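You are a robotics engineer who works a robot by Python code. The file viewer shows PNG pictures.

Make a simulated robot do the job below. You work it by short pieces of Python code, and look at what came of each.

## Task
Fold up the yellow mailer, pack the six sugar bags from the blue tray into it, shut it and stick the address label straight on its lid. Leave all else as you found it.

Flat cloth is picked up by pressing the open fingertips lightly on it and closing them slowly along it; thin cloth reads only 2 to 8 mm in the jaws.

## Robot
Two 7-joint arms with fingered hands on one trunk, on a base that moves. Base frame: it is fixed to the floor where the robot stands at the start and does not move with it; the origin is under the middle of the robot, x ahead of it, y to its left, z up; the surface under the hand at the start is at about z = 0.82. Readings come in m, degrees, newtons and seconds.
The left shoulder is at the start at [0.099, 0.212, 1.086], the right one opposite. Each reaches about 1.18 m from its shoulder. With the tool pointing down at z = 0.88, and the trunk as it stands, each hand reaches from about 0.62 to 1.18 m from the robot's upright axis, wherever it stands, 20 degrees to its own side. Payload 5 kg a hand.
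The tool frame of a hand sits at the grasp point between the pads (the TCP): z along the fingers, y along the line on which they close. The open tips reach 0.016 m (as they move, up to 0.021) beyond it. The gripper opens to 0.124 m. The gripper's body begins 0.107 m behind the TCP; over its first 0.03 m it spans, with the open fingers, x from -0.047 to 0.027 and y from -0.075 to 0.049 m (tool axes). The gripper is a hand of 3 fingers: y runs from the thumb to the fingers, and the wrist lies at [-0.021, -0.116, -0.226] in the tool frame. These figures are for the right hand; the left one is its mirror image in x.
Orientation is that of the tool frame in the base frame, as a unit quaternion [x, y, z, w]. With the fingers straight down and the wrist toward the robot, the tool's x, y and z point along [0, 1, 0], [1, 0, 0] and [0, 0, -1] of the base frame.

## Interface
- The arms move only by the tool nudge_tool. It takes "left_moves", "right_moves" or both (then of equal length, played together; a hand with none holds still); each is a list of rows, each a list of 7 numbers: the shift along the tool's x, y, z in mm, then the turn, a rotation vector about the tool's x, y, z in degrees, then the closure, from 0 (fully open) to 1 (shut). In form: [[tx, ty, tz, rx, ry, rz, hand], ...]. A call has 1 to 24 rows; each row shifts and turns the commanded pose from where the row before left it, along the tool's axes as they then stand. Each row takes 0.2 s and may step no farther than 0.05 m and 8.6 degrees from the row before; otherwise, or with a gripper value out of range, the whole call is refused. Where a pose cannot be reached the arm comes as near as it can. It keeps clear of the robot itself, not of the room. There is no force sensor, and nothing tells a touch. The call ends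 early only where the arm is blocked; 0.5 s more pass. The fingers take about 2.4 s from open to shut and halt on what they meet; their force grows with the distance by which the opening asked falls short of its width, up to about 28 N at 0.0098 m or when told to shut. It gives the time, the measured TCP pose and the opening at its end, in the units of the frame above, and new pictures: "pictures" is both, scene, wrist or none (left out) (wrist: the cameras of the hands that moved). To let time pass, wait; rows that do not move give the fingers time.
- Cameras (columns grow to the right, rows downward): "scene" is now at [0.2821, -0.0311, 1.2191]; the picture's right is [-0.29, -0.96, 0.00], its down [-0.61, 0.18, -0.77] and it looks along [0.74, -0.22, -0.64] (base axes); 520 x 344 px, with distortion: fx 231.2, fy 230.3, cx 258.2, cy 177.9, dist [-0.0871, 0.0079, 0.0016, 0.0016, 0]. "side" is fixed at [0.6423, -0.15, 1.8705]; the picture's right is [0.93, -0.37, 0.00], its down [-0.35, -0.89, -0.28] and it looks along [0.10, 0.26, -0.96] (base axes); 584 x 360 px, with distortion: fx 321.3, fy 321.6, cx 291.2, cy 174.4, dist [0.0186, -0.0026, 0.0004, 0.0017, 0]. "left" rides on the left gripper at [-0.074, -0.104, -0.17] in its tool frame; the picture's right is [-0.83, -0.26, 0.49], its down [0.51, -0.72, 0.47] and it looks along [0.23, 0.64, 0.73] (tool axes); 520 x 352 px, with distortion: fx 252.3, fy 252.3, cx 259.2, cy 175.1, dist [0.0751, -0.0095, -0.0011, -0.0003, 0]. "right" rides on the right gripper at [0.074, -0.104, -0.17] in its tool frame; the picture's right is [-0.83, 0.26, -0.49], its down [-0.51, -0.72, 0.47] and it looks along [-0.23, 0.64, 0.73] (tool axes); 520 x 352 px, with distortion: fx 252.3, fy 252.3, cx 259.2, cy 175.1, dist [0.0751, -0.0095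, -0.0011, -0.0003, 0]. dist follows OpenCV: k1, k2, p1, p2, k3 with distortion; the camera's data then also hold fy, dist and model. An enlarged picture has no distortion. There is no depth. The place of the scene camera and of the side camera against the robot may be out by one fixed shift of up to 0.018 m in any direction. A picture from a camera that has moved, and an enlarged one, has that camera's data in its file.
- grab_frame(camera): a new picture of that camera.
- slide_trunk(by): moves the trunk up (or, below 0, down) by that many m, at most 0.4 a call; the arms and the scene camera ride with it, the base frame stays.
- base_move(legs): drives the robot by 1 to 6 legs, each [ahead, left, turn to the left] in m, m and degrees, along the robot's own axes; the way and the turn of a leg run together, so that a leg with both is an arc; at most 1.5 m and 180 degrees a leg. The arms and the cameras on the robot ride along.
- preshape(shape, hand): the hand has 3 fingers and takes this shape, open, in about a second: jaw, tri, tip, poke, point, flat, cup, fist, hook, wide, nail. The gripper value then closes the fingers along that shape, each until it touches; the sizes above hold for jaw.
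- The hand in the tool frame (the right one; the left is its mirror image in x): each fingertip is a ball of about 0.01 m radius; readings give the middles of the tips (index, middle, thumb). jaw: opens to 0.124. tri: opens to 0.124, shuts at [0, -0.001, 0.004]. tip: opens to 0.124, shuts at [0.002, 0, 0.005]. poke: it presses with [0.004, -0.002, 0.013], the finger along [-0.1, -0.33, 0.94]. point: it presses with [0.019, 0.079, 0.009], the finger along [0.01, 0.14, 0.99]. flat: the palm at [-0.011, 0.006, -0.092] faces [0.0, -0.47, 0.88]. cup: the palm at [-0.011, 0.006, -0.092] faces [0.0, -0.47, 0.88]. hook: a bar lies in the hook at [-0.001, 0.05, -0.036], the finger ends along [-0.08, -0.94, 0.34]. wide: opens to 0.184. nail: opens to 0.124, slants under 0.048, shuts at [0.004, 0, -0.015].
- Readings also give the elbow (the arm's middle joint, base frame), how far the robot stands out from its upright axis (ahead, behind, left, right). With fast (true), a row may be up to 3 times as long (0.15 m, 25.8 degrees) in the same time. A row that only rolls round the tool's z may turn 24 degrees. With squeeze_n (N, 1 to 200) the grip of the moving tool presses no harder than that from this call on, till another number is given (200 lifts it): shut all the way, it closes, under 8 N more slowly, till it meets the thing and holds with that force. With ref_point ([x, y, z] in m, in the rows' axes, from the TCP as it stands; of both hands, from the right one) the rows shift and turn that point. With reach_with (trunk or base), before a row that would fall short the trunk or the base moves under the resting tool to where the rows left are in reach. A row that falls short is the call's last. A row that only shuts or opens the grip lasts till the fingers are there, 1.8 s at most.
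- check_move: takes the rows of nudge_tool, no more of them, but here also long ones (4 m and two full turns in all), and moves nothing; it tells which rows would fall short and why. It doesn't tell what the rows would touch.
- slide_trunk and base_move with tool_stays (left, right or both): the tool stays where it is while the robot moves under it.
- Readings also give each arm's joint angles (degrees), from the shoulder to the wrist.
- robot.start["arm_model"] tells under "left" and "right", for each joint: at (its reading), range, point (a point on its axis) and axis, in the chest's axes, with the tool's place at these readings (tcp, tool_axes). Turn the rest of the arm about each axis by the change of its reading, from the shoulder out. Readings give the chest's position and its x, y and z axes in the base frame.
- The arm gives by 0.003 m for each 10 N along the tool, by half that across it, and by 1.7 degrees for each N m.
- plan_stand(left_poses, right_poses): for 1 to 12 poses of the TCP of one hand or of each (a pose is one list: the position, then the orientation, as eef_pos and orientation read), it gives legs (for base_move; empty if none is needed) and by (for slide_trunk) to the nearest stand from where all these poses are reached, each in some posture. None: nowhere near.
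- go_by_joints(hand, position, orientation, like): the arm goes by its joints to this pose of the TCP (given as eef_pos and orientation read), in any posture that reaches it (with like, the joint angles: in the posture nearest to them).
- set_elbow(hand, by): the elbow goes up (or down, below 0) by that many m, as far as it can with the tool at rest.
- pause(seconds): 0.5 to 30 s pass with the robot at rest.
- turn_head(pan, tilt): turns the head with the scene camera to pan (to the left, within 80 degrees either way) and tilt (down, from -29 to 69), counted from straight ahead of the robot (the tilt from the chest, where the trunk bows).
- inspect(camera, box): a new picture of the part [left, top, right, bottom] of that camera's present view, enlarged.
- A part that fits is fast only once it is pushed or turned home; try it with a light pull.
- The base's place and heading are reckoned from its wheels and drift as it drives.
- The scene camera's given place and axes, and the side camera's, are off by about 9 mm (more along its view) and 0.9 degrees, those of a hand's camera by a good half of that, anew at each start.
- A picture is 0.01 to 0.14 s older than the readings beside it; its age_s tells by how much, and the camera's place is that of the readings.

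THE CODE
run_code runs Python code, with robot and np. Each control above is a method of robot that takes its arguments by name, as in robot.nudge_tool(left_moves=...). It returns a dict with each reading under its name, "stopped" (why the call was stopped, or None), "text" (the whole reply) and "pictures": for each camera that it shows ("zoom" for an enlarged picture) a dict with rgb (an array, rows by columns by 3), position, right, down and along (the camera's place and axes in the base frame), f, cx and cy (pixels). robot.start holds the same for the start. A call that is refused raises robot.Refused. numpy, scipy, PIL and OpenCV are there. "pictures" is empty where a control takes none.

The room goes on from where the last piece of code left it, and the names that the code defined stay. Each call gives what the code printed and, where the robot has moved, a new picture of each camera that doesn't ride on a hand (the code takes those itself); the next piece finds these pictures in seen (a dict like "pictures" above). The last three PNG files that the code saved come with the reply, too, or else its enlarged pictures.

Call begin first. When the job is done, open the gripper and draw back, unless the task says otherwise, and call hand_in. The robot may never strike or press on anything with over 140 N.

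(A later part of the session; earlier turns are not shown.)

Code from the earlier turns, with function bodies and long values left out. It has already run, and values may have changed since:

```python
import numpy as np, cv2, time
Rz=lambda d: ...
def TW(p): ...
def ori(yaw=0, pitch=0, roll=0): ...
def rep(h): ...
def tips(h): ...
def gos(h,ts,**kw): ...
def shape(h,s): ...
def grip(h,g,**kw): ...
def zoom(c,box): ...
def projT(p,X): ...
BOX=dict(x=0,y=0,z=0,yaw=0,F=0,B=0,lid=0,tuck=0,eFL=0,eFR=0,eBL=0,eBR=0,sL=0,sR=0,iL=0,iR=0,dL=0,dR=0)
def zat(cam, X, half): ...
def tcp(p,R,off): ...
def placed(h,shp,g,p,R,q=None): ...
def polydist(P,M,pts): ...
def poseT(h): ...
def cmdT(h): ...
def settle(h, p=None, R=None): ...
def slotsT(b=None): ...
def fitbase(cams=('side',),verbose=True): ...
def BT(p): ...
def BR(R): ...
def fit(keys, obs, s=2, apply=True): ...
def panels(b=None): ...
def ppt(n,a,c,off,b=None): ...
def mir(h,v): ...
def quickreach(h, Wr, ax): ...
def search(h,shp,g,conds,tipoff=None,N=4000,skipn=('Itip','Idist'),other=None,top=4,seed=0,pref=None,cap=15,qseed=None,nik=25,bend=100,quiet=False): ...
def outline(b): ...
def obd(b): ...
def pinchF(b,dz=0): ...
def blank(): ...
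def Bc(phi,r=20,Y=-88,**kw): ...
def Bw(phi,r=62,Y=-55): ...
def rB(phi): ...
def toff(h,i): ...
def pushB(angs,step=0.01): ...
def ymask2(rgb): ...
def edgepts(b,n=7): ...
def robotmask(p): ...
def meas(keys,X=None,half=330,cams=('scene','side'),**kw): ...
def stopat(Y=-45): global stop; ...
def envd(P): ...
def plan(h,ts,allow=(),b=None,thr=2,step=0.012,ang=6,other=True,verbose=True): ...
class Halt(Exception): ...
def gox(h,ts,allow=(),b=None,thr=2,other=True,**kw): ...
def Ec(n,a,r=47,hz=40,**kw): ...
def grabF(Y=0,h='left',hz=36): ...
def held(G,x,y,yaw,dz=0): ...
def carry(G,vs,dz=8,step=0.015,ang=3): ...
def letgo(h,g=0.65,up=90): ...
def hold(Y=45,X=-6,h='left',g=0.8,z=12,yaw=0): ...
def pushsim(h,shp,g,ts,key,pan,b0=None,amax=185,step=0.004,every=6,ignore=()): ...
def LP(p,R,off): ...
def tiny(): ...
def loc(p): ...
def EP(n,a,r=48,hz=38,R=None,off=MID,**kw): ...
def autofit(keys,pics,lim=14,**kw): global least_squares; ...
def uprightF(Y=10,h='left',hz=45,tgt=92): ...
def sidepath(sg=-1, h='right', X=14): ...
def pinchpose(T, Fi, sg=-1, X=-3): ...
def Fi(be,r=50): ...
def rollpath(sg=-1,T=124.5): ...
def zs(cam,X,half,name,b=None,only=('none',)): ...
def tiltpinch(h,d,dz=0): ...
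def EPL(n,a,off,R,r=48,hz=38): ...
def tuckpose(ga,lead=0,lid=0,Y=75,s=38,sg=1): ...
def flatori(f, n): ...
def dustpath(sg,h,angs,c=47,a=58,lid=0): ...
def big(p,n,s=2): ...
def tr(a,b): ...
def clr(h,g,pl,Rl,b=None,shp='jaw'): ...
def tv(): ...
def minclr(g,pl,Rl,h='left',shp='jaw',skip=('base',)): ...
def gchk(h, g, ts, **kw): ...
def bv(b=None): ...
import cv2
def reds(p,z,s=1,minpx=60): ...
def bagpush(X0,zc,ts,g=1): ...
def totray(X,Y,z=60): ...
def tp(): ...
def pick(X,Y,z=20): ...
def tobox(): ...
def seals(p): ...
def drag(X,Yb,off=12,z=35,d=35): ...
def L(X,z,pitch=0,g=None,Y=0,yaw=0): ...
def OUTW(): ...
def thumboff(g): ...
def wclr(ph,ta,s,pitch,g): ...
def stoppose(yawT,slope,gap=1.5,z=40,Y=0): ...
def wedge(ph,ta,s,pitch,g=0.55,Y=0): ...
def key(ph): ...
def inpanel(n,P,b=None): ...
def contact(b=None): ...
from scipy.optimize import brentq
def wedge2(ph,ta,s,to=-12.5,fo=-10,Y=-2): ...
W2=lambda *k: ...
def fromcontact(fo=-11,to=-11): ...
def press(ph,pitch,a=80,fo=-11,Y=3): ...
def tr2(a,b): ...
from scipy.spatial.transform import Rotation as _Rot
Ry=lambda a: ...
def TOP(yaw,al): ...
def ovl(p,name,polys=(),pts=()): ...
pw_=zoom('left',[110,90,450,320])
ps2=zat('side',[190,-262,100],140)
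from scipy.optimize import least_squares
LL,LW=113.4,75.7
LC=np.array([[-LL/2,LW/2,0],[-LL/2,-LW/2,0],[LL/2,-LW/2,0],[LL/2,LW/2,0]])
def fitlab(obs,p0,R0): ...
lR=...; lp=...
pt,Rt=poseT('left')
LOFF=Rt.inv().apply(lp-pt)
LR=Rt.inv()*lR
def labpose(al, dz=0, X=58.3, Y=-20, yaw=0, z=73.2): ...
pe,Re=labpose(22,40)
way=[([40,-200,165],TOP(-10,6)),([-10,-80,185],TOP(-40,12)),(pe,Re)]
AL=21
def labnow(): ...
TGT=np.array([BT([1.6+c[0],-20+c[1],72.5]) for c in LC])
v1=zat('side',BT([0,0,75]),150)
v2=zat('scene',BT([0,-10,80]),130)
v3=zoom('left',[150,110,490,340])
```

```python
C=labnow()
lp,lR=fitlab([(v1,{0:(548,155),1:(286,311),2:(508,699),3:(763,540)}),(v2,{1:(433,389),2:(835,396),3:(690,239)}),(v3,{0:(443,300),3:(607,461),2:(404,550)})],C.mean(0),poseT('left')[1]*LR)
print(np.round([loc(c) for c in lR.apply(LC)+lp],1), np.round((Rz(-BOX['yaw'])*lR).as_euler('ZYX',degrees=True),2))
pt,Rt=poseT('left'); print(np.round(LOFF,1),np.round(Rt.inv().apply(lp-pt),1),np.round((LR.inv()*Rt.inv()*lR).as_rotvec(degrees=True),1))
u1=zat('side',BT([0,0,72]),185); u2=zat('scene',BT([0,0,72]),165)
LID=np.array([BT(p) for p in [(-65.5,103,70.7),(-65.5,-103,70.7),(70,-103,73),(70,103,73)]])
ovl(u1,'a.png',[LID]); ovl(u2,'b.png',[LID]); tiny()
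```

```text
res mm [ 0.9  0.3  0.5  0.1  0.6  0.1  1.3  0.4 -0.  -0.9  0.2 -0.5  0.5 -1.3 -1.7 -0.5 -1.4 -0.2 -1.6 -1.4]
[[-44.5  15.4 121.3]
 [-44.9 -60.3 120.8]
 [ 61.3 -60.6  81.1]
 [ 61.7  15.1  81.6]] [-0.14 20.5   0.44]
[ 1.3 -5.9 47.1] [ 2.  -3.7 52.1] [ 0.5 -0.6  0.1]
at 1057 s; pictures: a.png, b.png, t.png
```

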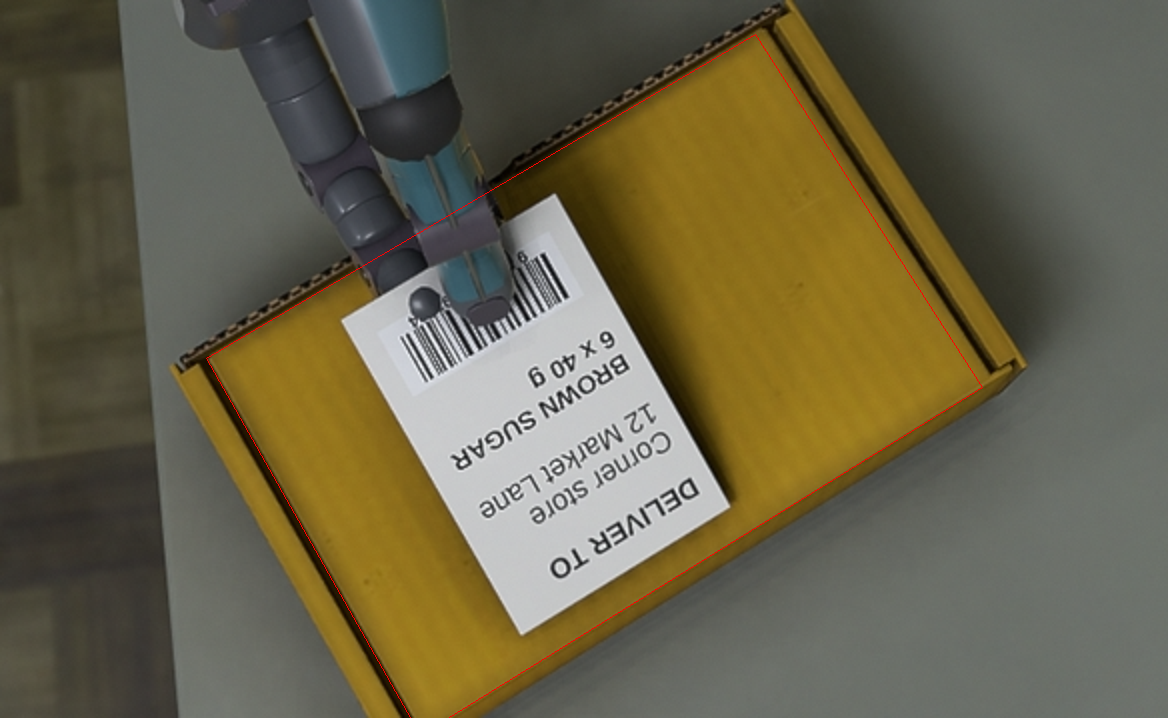

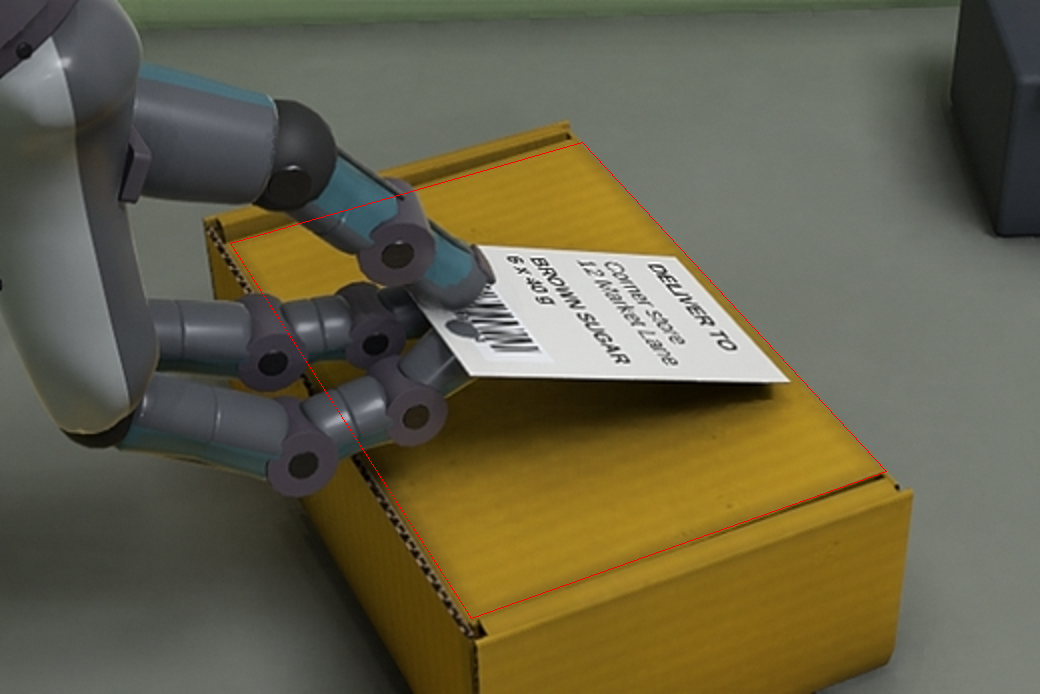

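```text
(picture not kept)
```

```python
lp,lR=fitlab([(v1,{0:(548,155),1:(286,311),2:(508,699),3:(763,540)}),(v2,{1:(433,389),2:(835,396),3:(690,239)})],lp,lR)
print(np.round([loc(c) for c in lR.apply(LC)+lp],1), np.round((Rz(-BOX['yaw'])*lR).as_euler('ZYX',degrees=True),2))
pt,Rt=poseT('left'); LOFF=Rt.inv().apply(lp-pt); LR=Rt.inv()*lR; tp()
TGT=np.array([BT([0.5+c[0],-17.5+c[1],72.5]) for c in LC])
LP_=lambda dz,al=AL: labpose(al,dz,X=57.2,Y=-17.5)
shape('right','flat')
def flatpress(X,Y,z,yawT=89,slope=35):
    # both fingertips level; (X,Y,z) is the box-local point midway between their centres
    a=np.radians(yawT); s=np.radians(slope); f=np.array([np.cos(a)*np.cos(s),np.sin(a)*np.cos(s),-np.sin(s)]); R0=flatori(f,[0,0,-1])
    I_,M_=np.array(toff('right',0)),np.array(toff('right',1))
    rho=brentq(lambda r:(_Rot.from_rotvec(f*r)*R0).apply(I_-M_)[2],-0.8,0.8); R=_Rot.from_rotvec(f*rho)*R0
    return tcp(BT([X,Y,z]),R,(I_+M_)/2),R
p,R=flatpress(46,-17.5,90); print([np.round(loc(p+R.apply(toff('right',i))),1) for i in range(3)])
wayR=[([-120,-380,190],ori(60,0)),flatpress(150,-30,150),flatpress(70,-17.5,125)]
print(plan('right',wayR))
```

```text
res mm [-0.1  0.1 -0.2  0.1 -0.   0.   0.4  0.  -0.2 -0.1  0.   0.   0.   0.1]
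[[-45.5  14.8 119.9]
 [-45.4 -60.9 120.4]
 [ 60.9 -61.   80.8]
 [ 60.8  14.6  80.3]] [-0.09 20.42 -0.41]
   tips [[3.5, 13.7, 112.3], [-19.3, 4.6, 112.9], [-1.0, 6.7, 126.1]]
[array([ 46.4, -34. ,  90. ]), array([45.6, -1. , 90. ]), array([ 87.3, -94.2, 102.5])]
right plan: n=46 ok | near 
True
at 1058 s; pictures: scene, side
```

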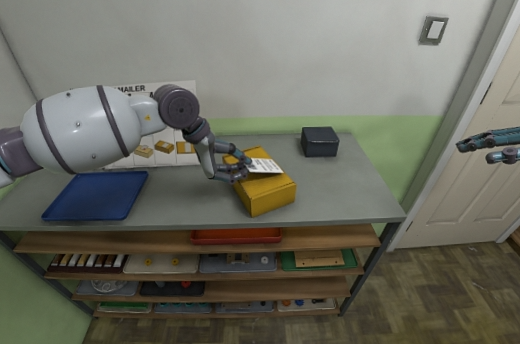

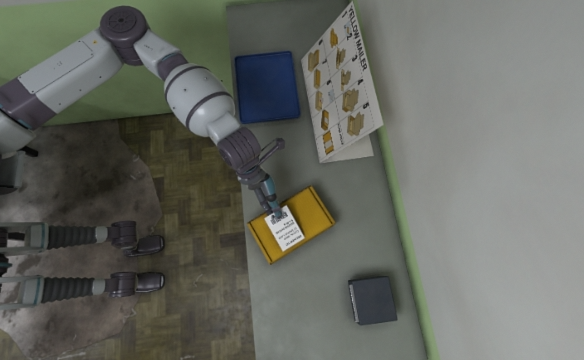

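```python
gox('right',wayR[:2]+[flatpress(100,-17.5,118)],step=0.03); settle('right')
gos('left',[LP_(8),LP_(4)],step=0.003)
print(np.round([loc(c) for c in labnow()],1))
def labviews(wr=True):
    global v1,v2,v3
    v1=zat('side',BT([0,0,75]),150); v2=zat('scene',BT([0,-10,80]),130); v3=zoom('left',[150,110,490,340])
    for v,n in zip((v1,v2,v3),'abc'): ovl(v,n+'.png',[TGT])
def corners(p,guess):
    # sub-pixel label corners from the white region's edges
    im=p['rgb'].astype(float); m=((im.min(2)>0.8*im.max(2))&(im.mean(2)>150)).astype(np.uint8)
    m=cv2.morphologyEx(m,cv2.MORPH_CLOSE,np.ones((5,5),np.uint8)); n,lab,st,ce=cv2.connectedComponentsWithStats(m); uv=projT(p,guess); c=uv.mean(0)
    i=max(range(1,n),key=lambda i:st[i,4]/(1+(np.linalg.norm(ce[i]-c)/40)**2)); cs,_=cv2.findContours((lab==i).astype(np.uint8),cv2.RETR_EXTERNAL,cv2.CHAIN_APPROX_NONE); pts=max(cs,key=len)[:,0].astype(float)
    lines=[]
    for k in range(4):
        a,b=uv[k],uv[(k+1)%4]; d=(b-a)/np.linalg.norm(b-a); nn=np.array([-d[1],d[0]]); t=(pts-a)@d/np.linalg.norm(b-a); s_=pts[(abs((pts-a)@nn)<9)&(t>0.06)&(t<0.94)]
        if len(s_)<12: lines.append(None); continue
        vx,vy,x0,y0=cv2.fitLine(s_.astype(np.float32),cv2.DIST_L1,0,0.01,0.01)[:,0]; nn=np.array([-vy,vx]); nn*=np.sign(nn@(np.array([x0,y0])-c)); lines.append((nn,nn@[x0,y0]+0.5))
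    out={}
    for k in range(4):
        l1,l2=lines[k-1],lines[k]
        if l1 is not None and l2 is not None: out[k]=2*np.linalg.solve([l1[0],l2[0]],[l1[1],l2[1]])+0.5
    return out
labviews(); G_=labnow(); o1,o2=corners(v1,G_),corners(v2,G_); print(o1,o2)
```

```text
right T [  78.8 -232.1   89.3] err [-1.2  1.7  1.7] ang [ 0.2  0.4 -0.4] w 0.0001 q [ 94  37 -46  71  96 -84 -79] t 1062.2
left T [ -2.2  16.2 117.2] err [-1.5 -0.  -1.2] ang [ 0.1  0.1 -0.4] w 0.0 q [116  44 -88 101 -86  64 -11] t 1064.6
[[-49.1  19.  116.6]
 [-49.6 -56.7 116.7]
 [ 56.2 -57.4  75.9]
 [ 56.7  18.3  75.8]]
{0: array([556.579 , 141.1331], dtype=float32), 1: array([291.4465, 289.7267], dtype=float32), 2: array([508.9294, 675.8746], dtype=float32), 3: array([765.7098, 521.1027], dtype=float32)} {0: array([297.9179, 216.6113], dtype=float32), 1: array([413.765, 390.076], dtype=float32), 2: array([819.1483, 403.5888], dtype=float32), 3: array([678.3893, 243.4053], dtype=float32)}
at 1065 s; pictures: scene, side, a.png, b.png, c.png
```

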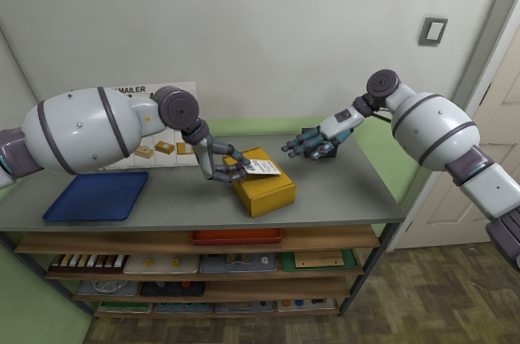

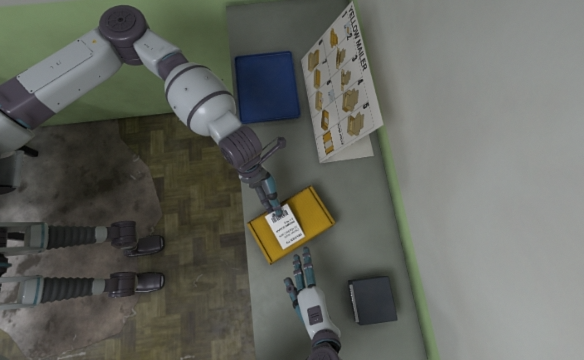

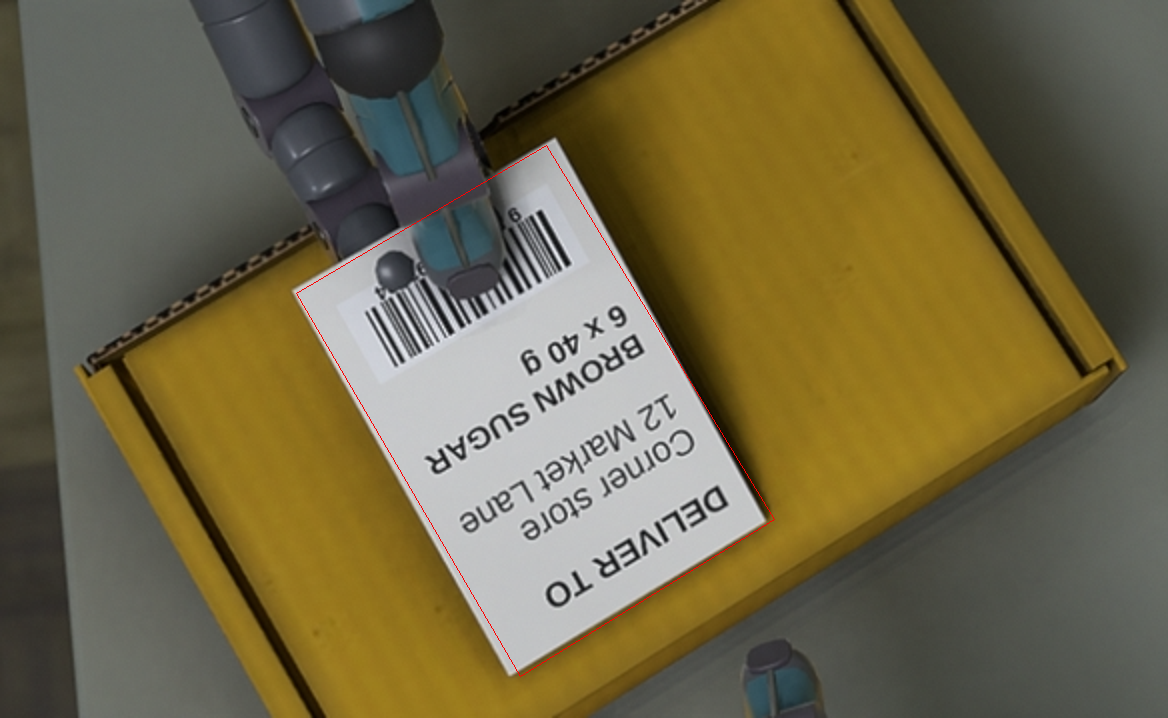

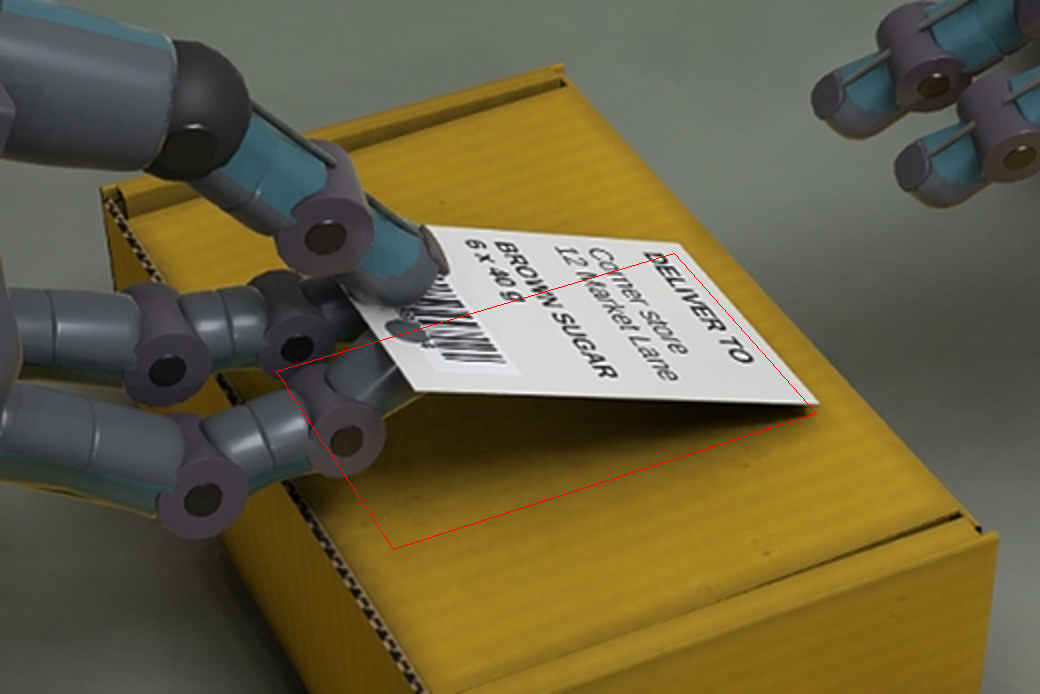

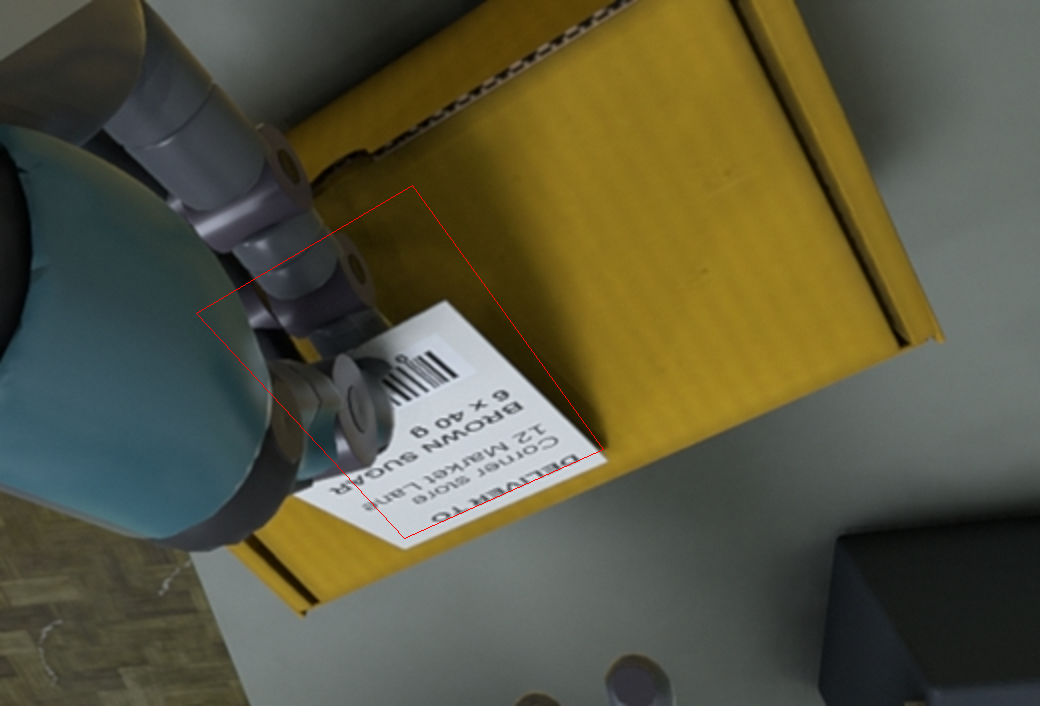

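```python
def seelab(guess=None):
    global lp,lR
    g_=labnow() if guess is None else guess; o1,o2=corners(v1,g_),corners(v2,g_)
    lp,lR=fitlab([(v1,o1),(v2,o2)],g_.mean(0),lR); C=lR.apply(LC)+lp
    print(np.round([loc(c) for c in C],1).tolist(),'yaw,pitch,roll',np.round((Rz(-BOX['yaw'])*lR).as_euler('ZYX',degrees=True),2)); return C
seelab()
gos('left',[labpose(AL,3,X=57.6,Y=-16.3,yaw=0.4),labpose(AL,0.5,X=57.6,Y=-16.3,yaw=0.4)],step=0.002)
labviews(); C=seelab()
```

```text
res mm [-0.2 -0.7  0.2  0.2  0.1  0.4  0.2  0.4 -1.  -0.3  0.2 -0.   0.2  0.4  0.3  0.1]
[[-48.3, 18.9, 118.8], [-49.3, -56.8, 118.6], [56.3, -58.0, 77.2], [57.2, 17.7, 77.4]] yaw,pitch,roll [-0.65 21.41  0.13]
left T [ -1.4  15.3 114.1] err [-1.3 -0.8 -0.8] ang [-0.   0.2 -0.4] w 0.0 q [116  44 -88 101 -87  64 -10] t 1065.4
res mm [-0.1 -0.4  0.1  0.2  0.   0.4  0.2  0.3 -1.1 -0.3  0.2  0.   0.1  0.3  0.2  0.1]
[[-47.3, 19.4, 115.6], [-47.5, -56.3, 115.5], [58.0, -56.5, 74.0], [58.2, 19.2, 74.1]] yaw,pitch,roll [-0.12 21.44  0.07]
at 1065 s; pictures: scene, side, a.png, b.png, c.png
```

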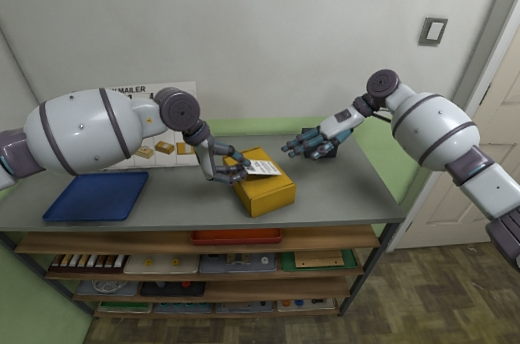

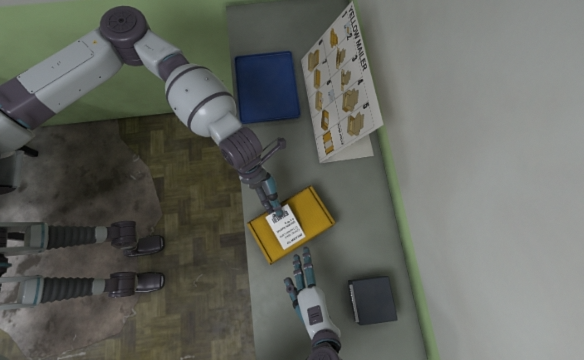

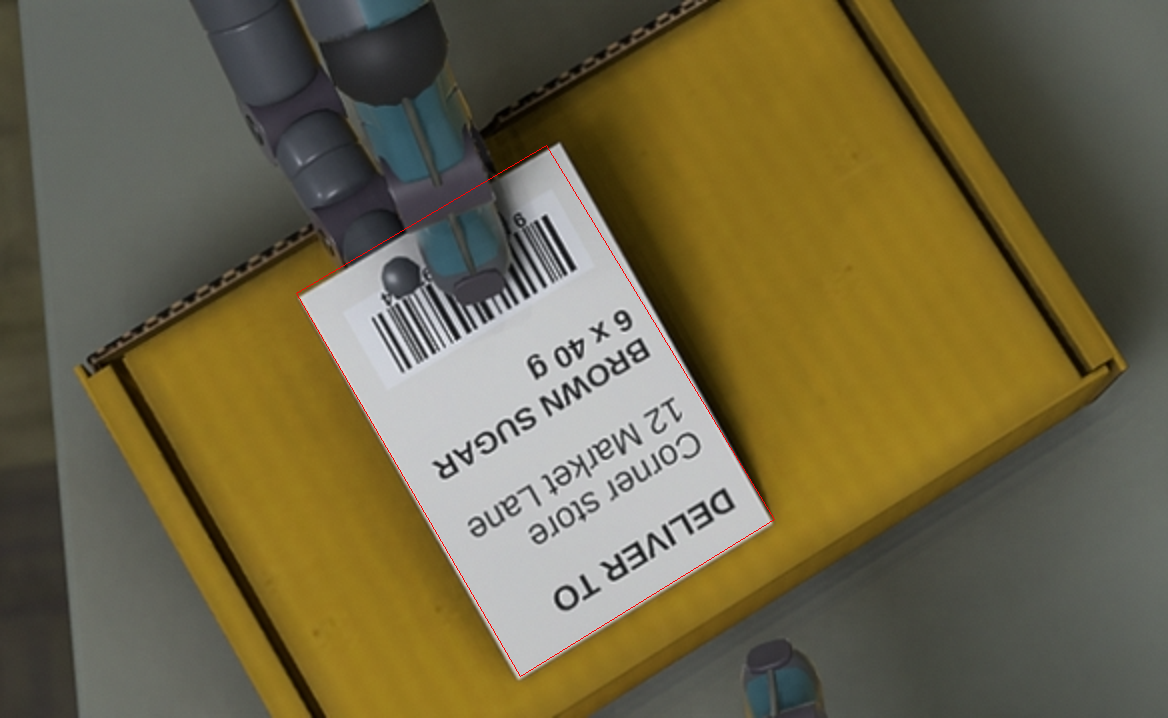

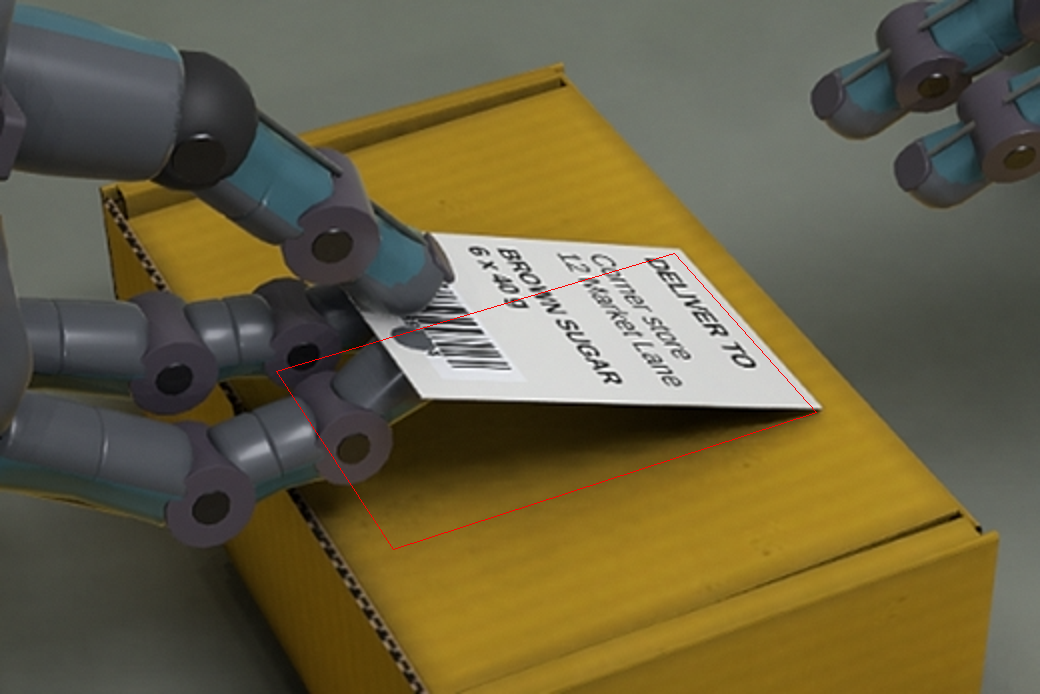

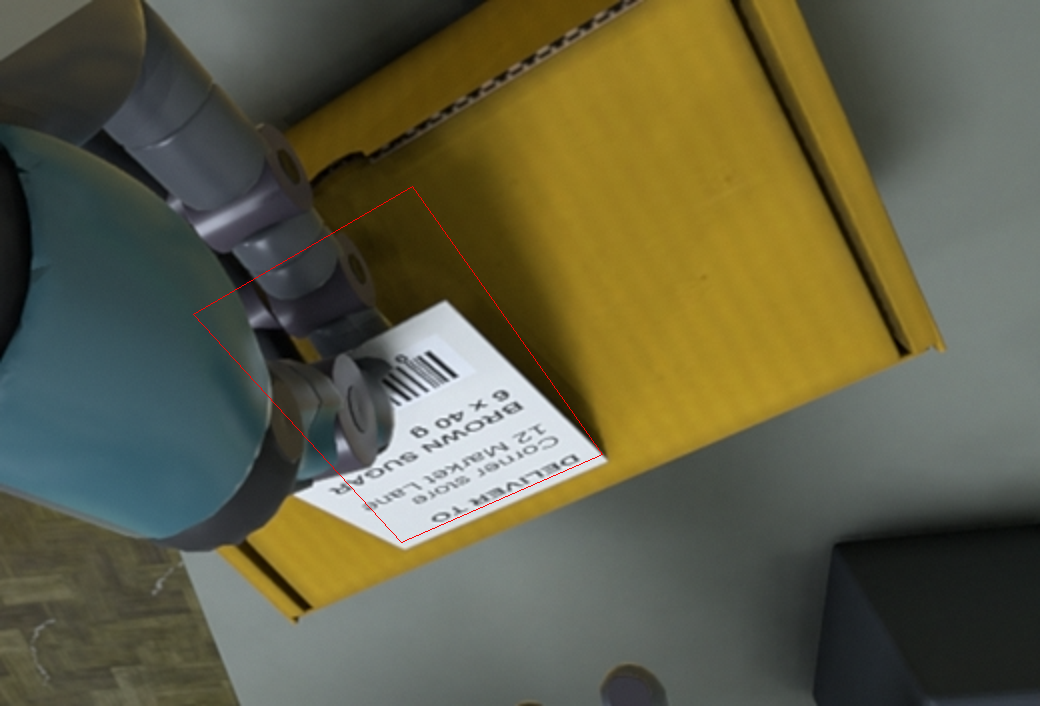

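```python
gos('left',[labpose(AL,-1.0,X=57.2,Y=-16.0,yaw=0.45)],step=0.002)
gos('right',[flatpress(60,-17.5,102),flatpress(52,-17.5,93)],step=0.012); settle('right')
for z in (88,85.5,84):
    gos('right',[flatpress(52,-17.5,z)],step=0.003); print(np.round([loc(t) for t in tips('right')[:2]],1).tolist())
labviews(); C=seelab()
```

```text
left T [  0.1  16.  113.6] err [ 0.2 -0.6  0.2] ang [-0.   0.2 -0.5] w 0.0 q [116  44 -88 101 -87  64 -10] t 1065.9
right T [  56.8 -195.6   58.2] err [-0.1 -2.   0.4] ang [-0.2  0.3  0.3] w 0.0001 q [ 91  36 -47  75  95 -82 -74] t 1067.6
right T [  56.2 -195.6   53.5] err [-0.7 -2.   0.7] ang [ 0.1 -0.3  0.1] w 0.0001 q [ 90  36 -47  75  94 -81 -74] t 1069.4
[[54.6, -36.7, 88.6], [52.3, -2.2, 88.8]]
right T [  56.9 -195.2   50.6] err [ 0.  -1.6  0.3] ang [ 0.2 -0.3  0.2] w 0.0001 q [ 90  36 -46  75  94 -81 -74] t 1070.1
[[54.6, -35.9, 85.9], [52.1, -2.7, 86.0]]
right T [  57.3 -194.1   49.6] err [-0.9 -0.8  0.6] ang [ 0.3  0.  -0. ] w 0.0001 q [ 90  36 -46  75  95 -81 -74] t 1070.6
[[54.3, -35.8, 83.8], [51.3, -1.9, 85.2]]
res mm [-1.2 -2.5  1.4  1.9 -4.  -0.5  2.4 -0.  -3.5  0.1  5.9  0.7]
[[-49.2, 19.3, 115.0], [-46.2, -56.3, 112.8], [57.8, -50.8, 67.9], [54.8, 24.8, 70.2]] yaw,pitch,roll [ 3.01 23.3   1.84]
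at 1071 s; pictures: scene, side, a.png, b.png, c.png
```

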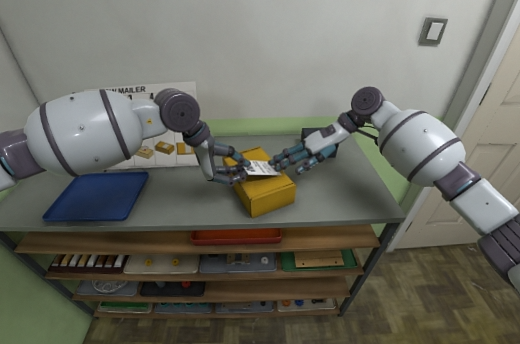

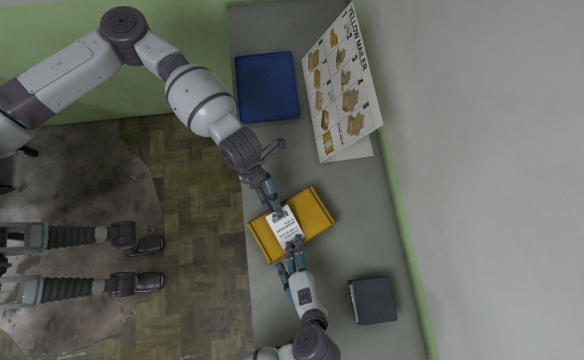

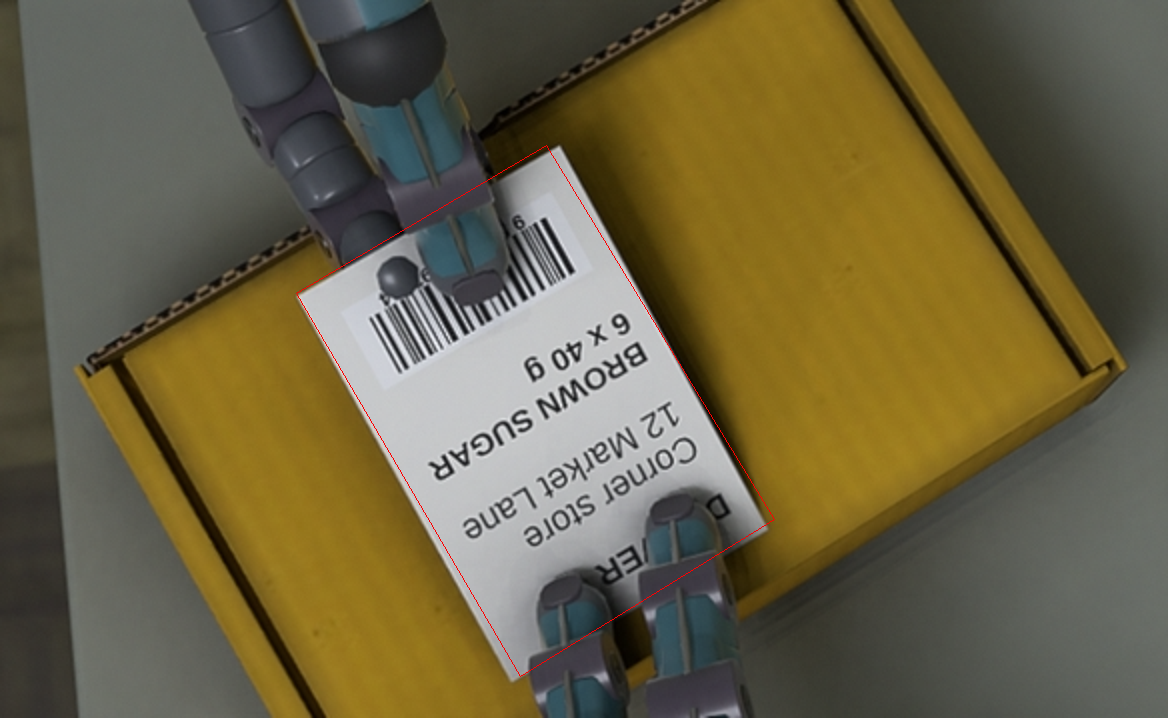

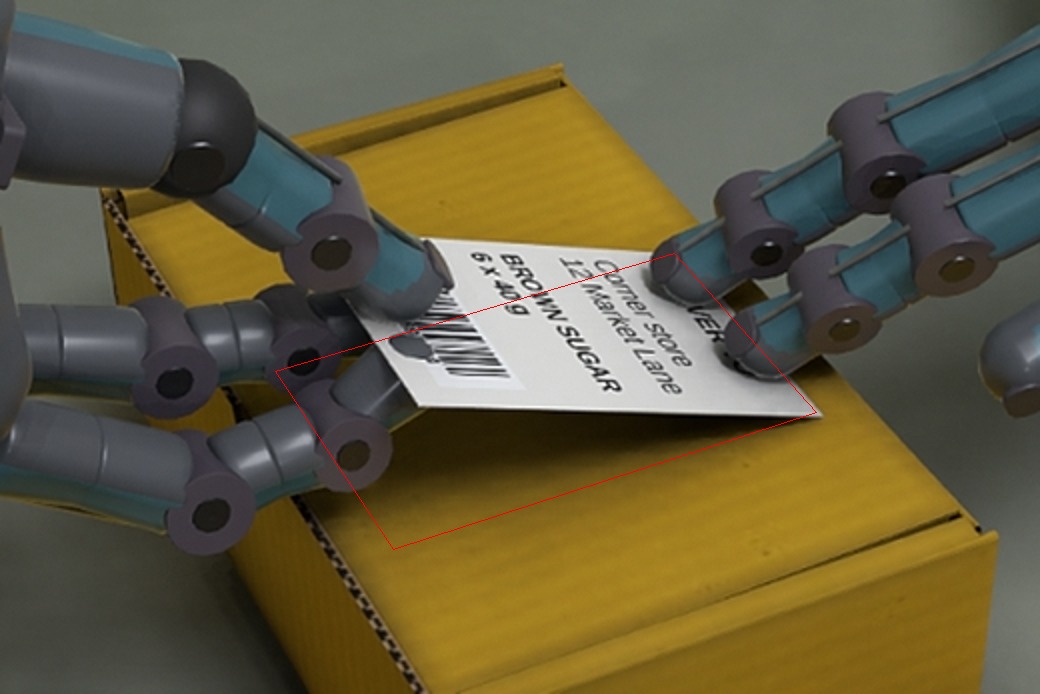

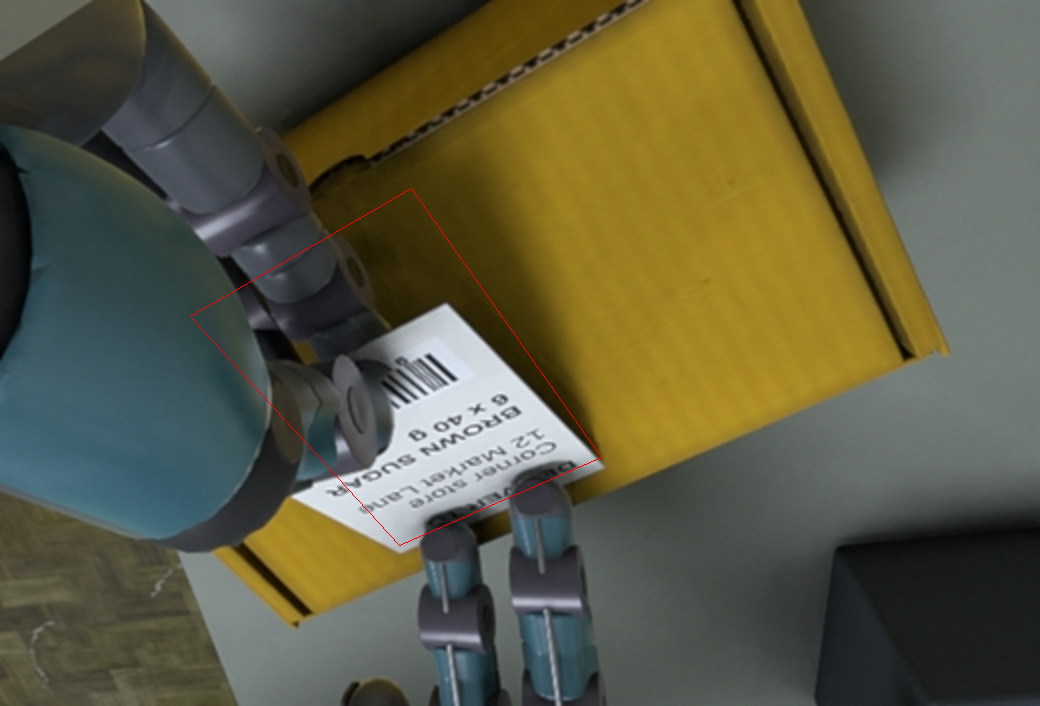

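```python
gos('right',[flatpress(51,-17.5,83)],step=0.002)
grip('left',0.92); rep('left'); print(np.round([loc(t) for t in tips('left')],1).tolist()); print(np.round([loc(t) for t in tips('right')[:2]],1).tolist())
labviews()
```

```text
right T [  51.3 -192.6   47.9] err [-1.1  0.1  0.3] ang [ 0.9 -0.2  0.3] w 0.1192 q [ 90  36 -46  75  95 -81 -72] t 1071.6
left T [ -0.2  15.8 113.8] err [-0.1 -0.7  0.4] ang [ 0.2  0.1 -0.4] w 0.0114 q [116  44 -88 101 -87  64 -10] t 1073.2
[[-44.5, -5.9, 97.6], [-47.2, -31.4, 99.6], [-32.6, -13.4, 126.6]]
[[51.5, -37.3, 86.4], [49.8, -0.7, 85.0]]
at 1073 s; pictures: scene, side, a.png, b.png, c.png
```

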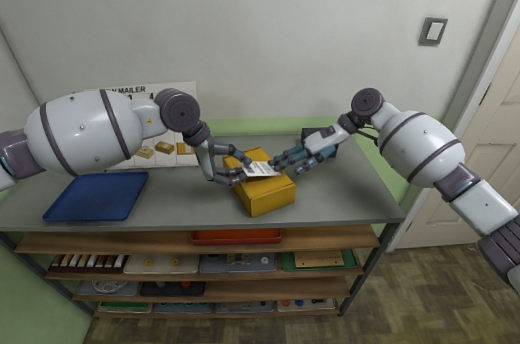

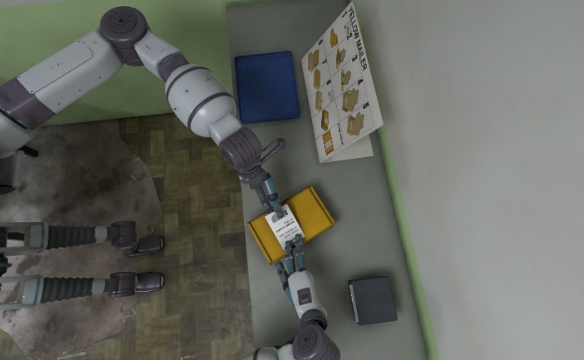

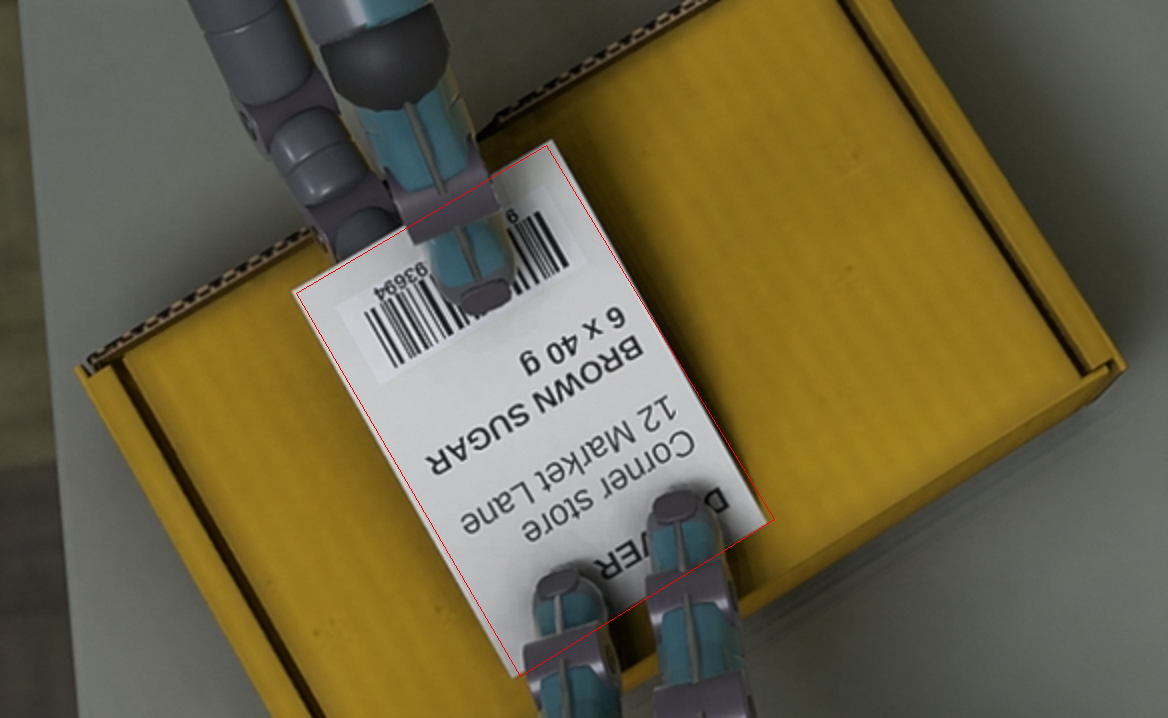

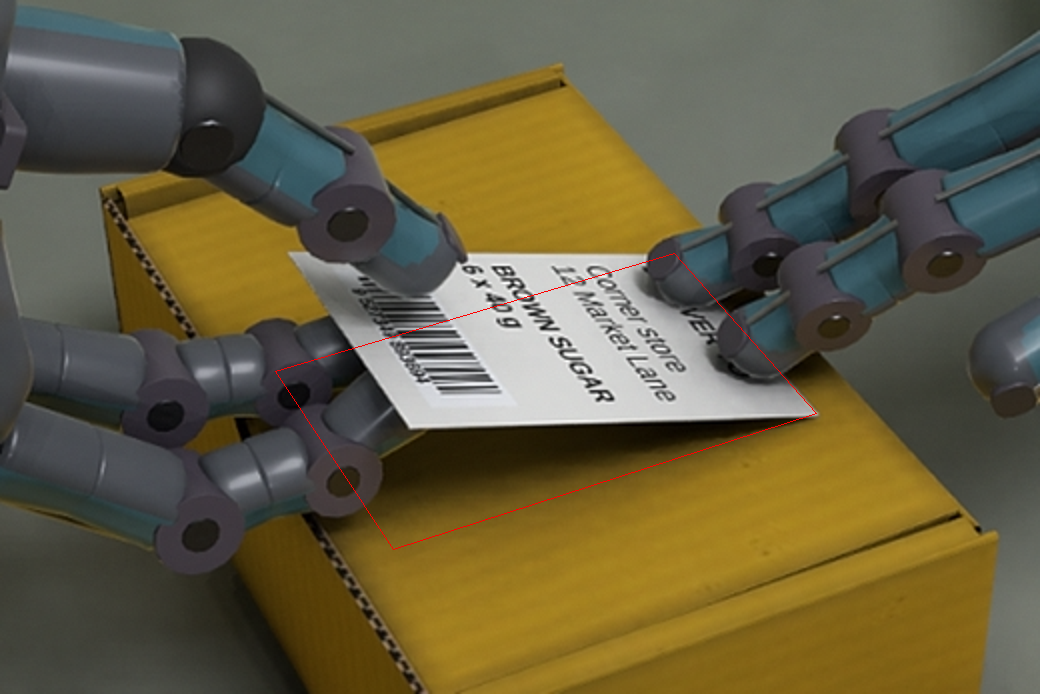

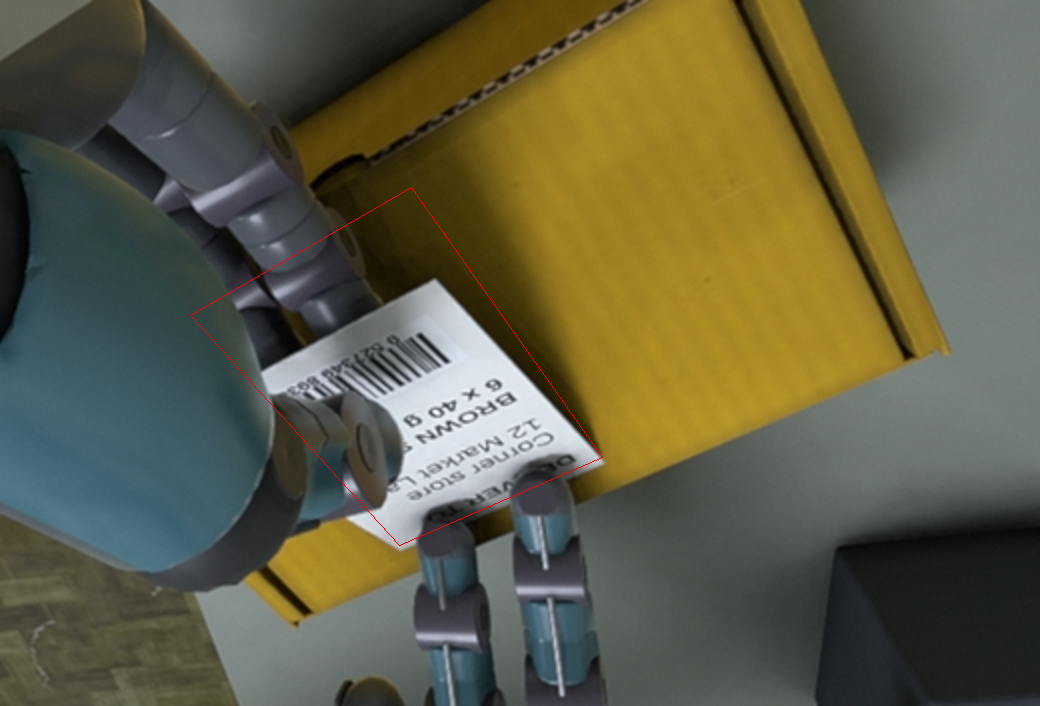

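```python
p_,R_=cmdT('left'); ex=Rz(BOX['yaw']).apply([1,0,0])
wayL=[(p_-5*ex+[0,0,-1],R_),(p_-12*ex+[0,0,-5],R_),(p_-18*ex+[0,0,-7],R_),(p_-30*ex+[0,0,-7],R_)]
print(plan('left',wayL,thr=1,step=0.003))
pr,Rr_=cmdT('right')
gos('left',wayL[:1],step=0.0015); gos('right',[(pr+[0,0,-1.5],Rr_)],step=0.002)
gos('left',wayL[1:2],step=0.0015)
labviews(); print(np.round([loc(t) for t in tips('left')],1).tolist())
```

```text
left plan: n=12 ok | near 
True
left T [ -2.9  20.5 111.6] err [-0.8 -0.6 -0.8] ang [ 0.2  0.1 -0.4] w 0.0115 q [116  44 -88 101 -87  64 -10] t 1074.5
right T [  51.7 -192.2   46.3] err [-0.7  0.5  0.2] ang [ 0.8 -0.3  0.3] w 0.0 q [ 90  36 -46  75  95 -81 -72] t 1075.3
left T [ -5.6  27.6 108.3] err [-0.7  0.1 -0.1] ang [ 0.2  0.1 -0.4] w 0.0109 q [115  45 -88 102 -87  64 -11] t 1077.0
[[-57.6, -6.1, 92.1], [-58.3, -30.0, 92.4], [-45.6, -13.6, 121.1]]
at 1077 s; pictures: scene, side, a.png, b.png, c.png
```

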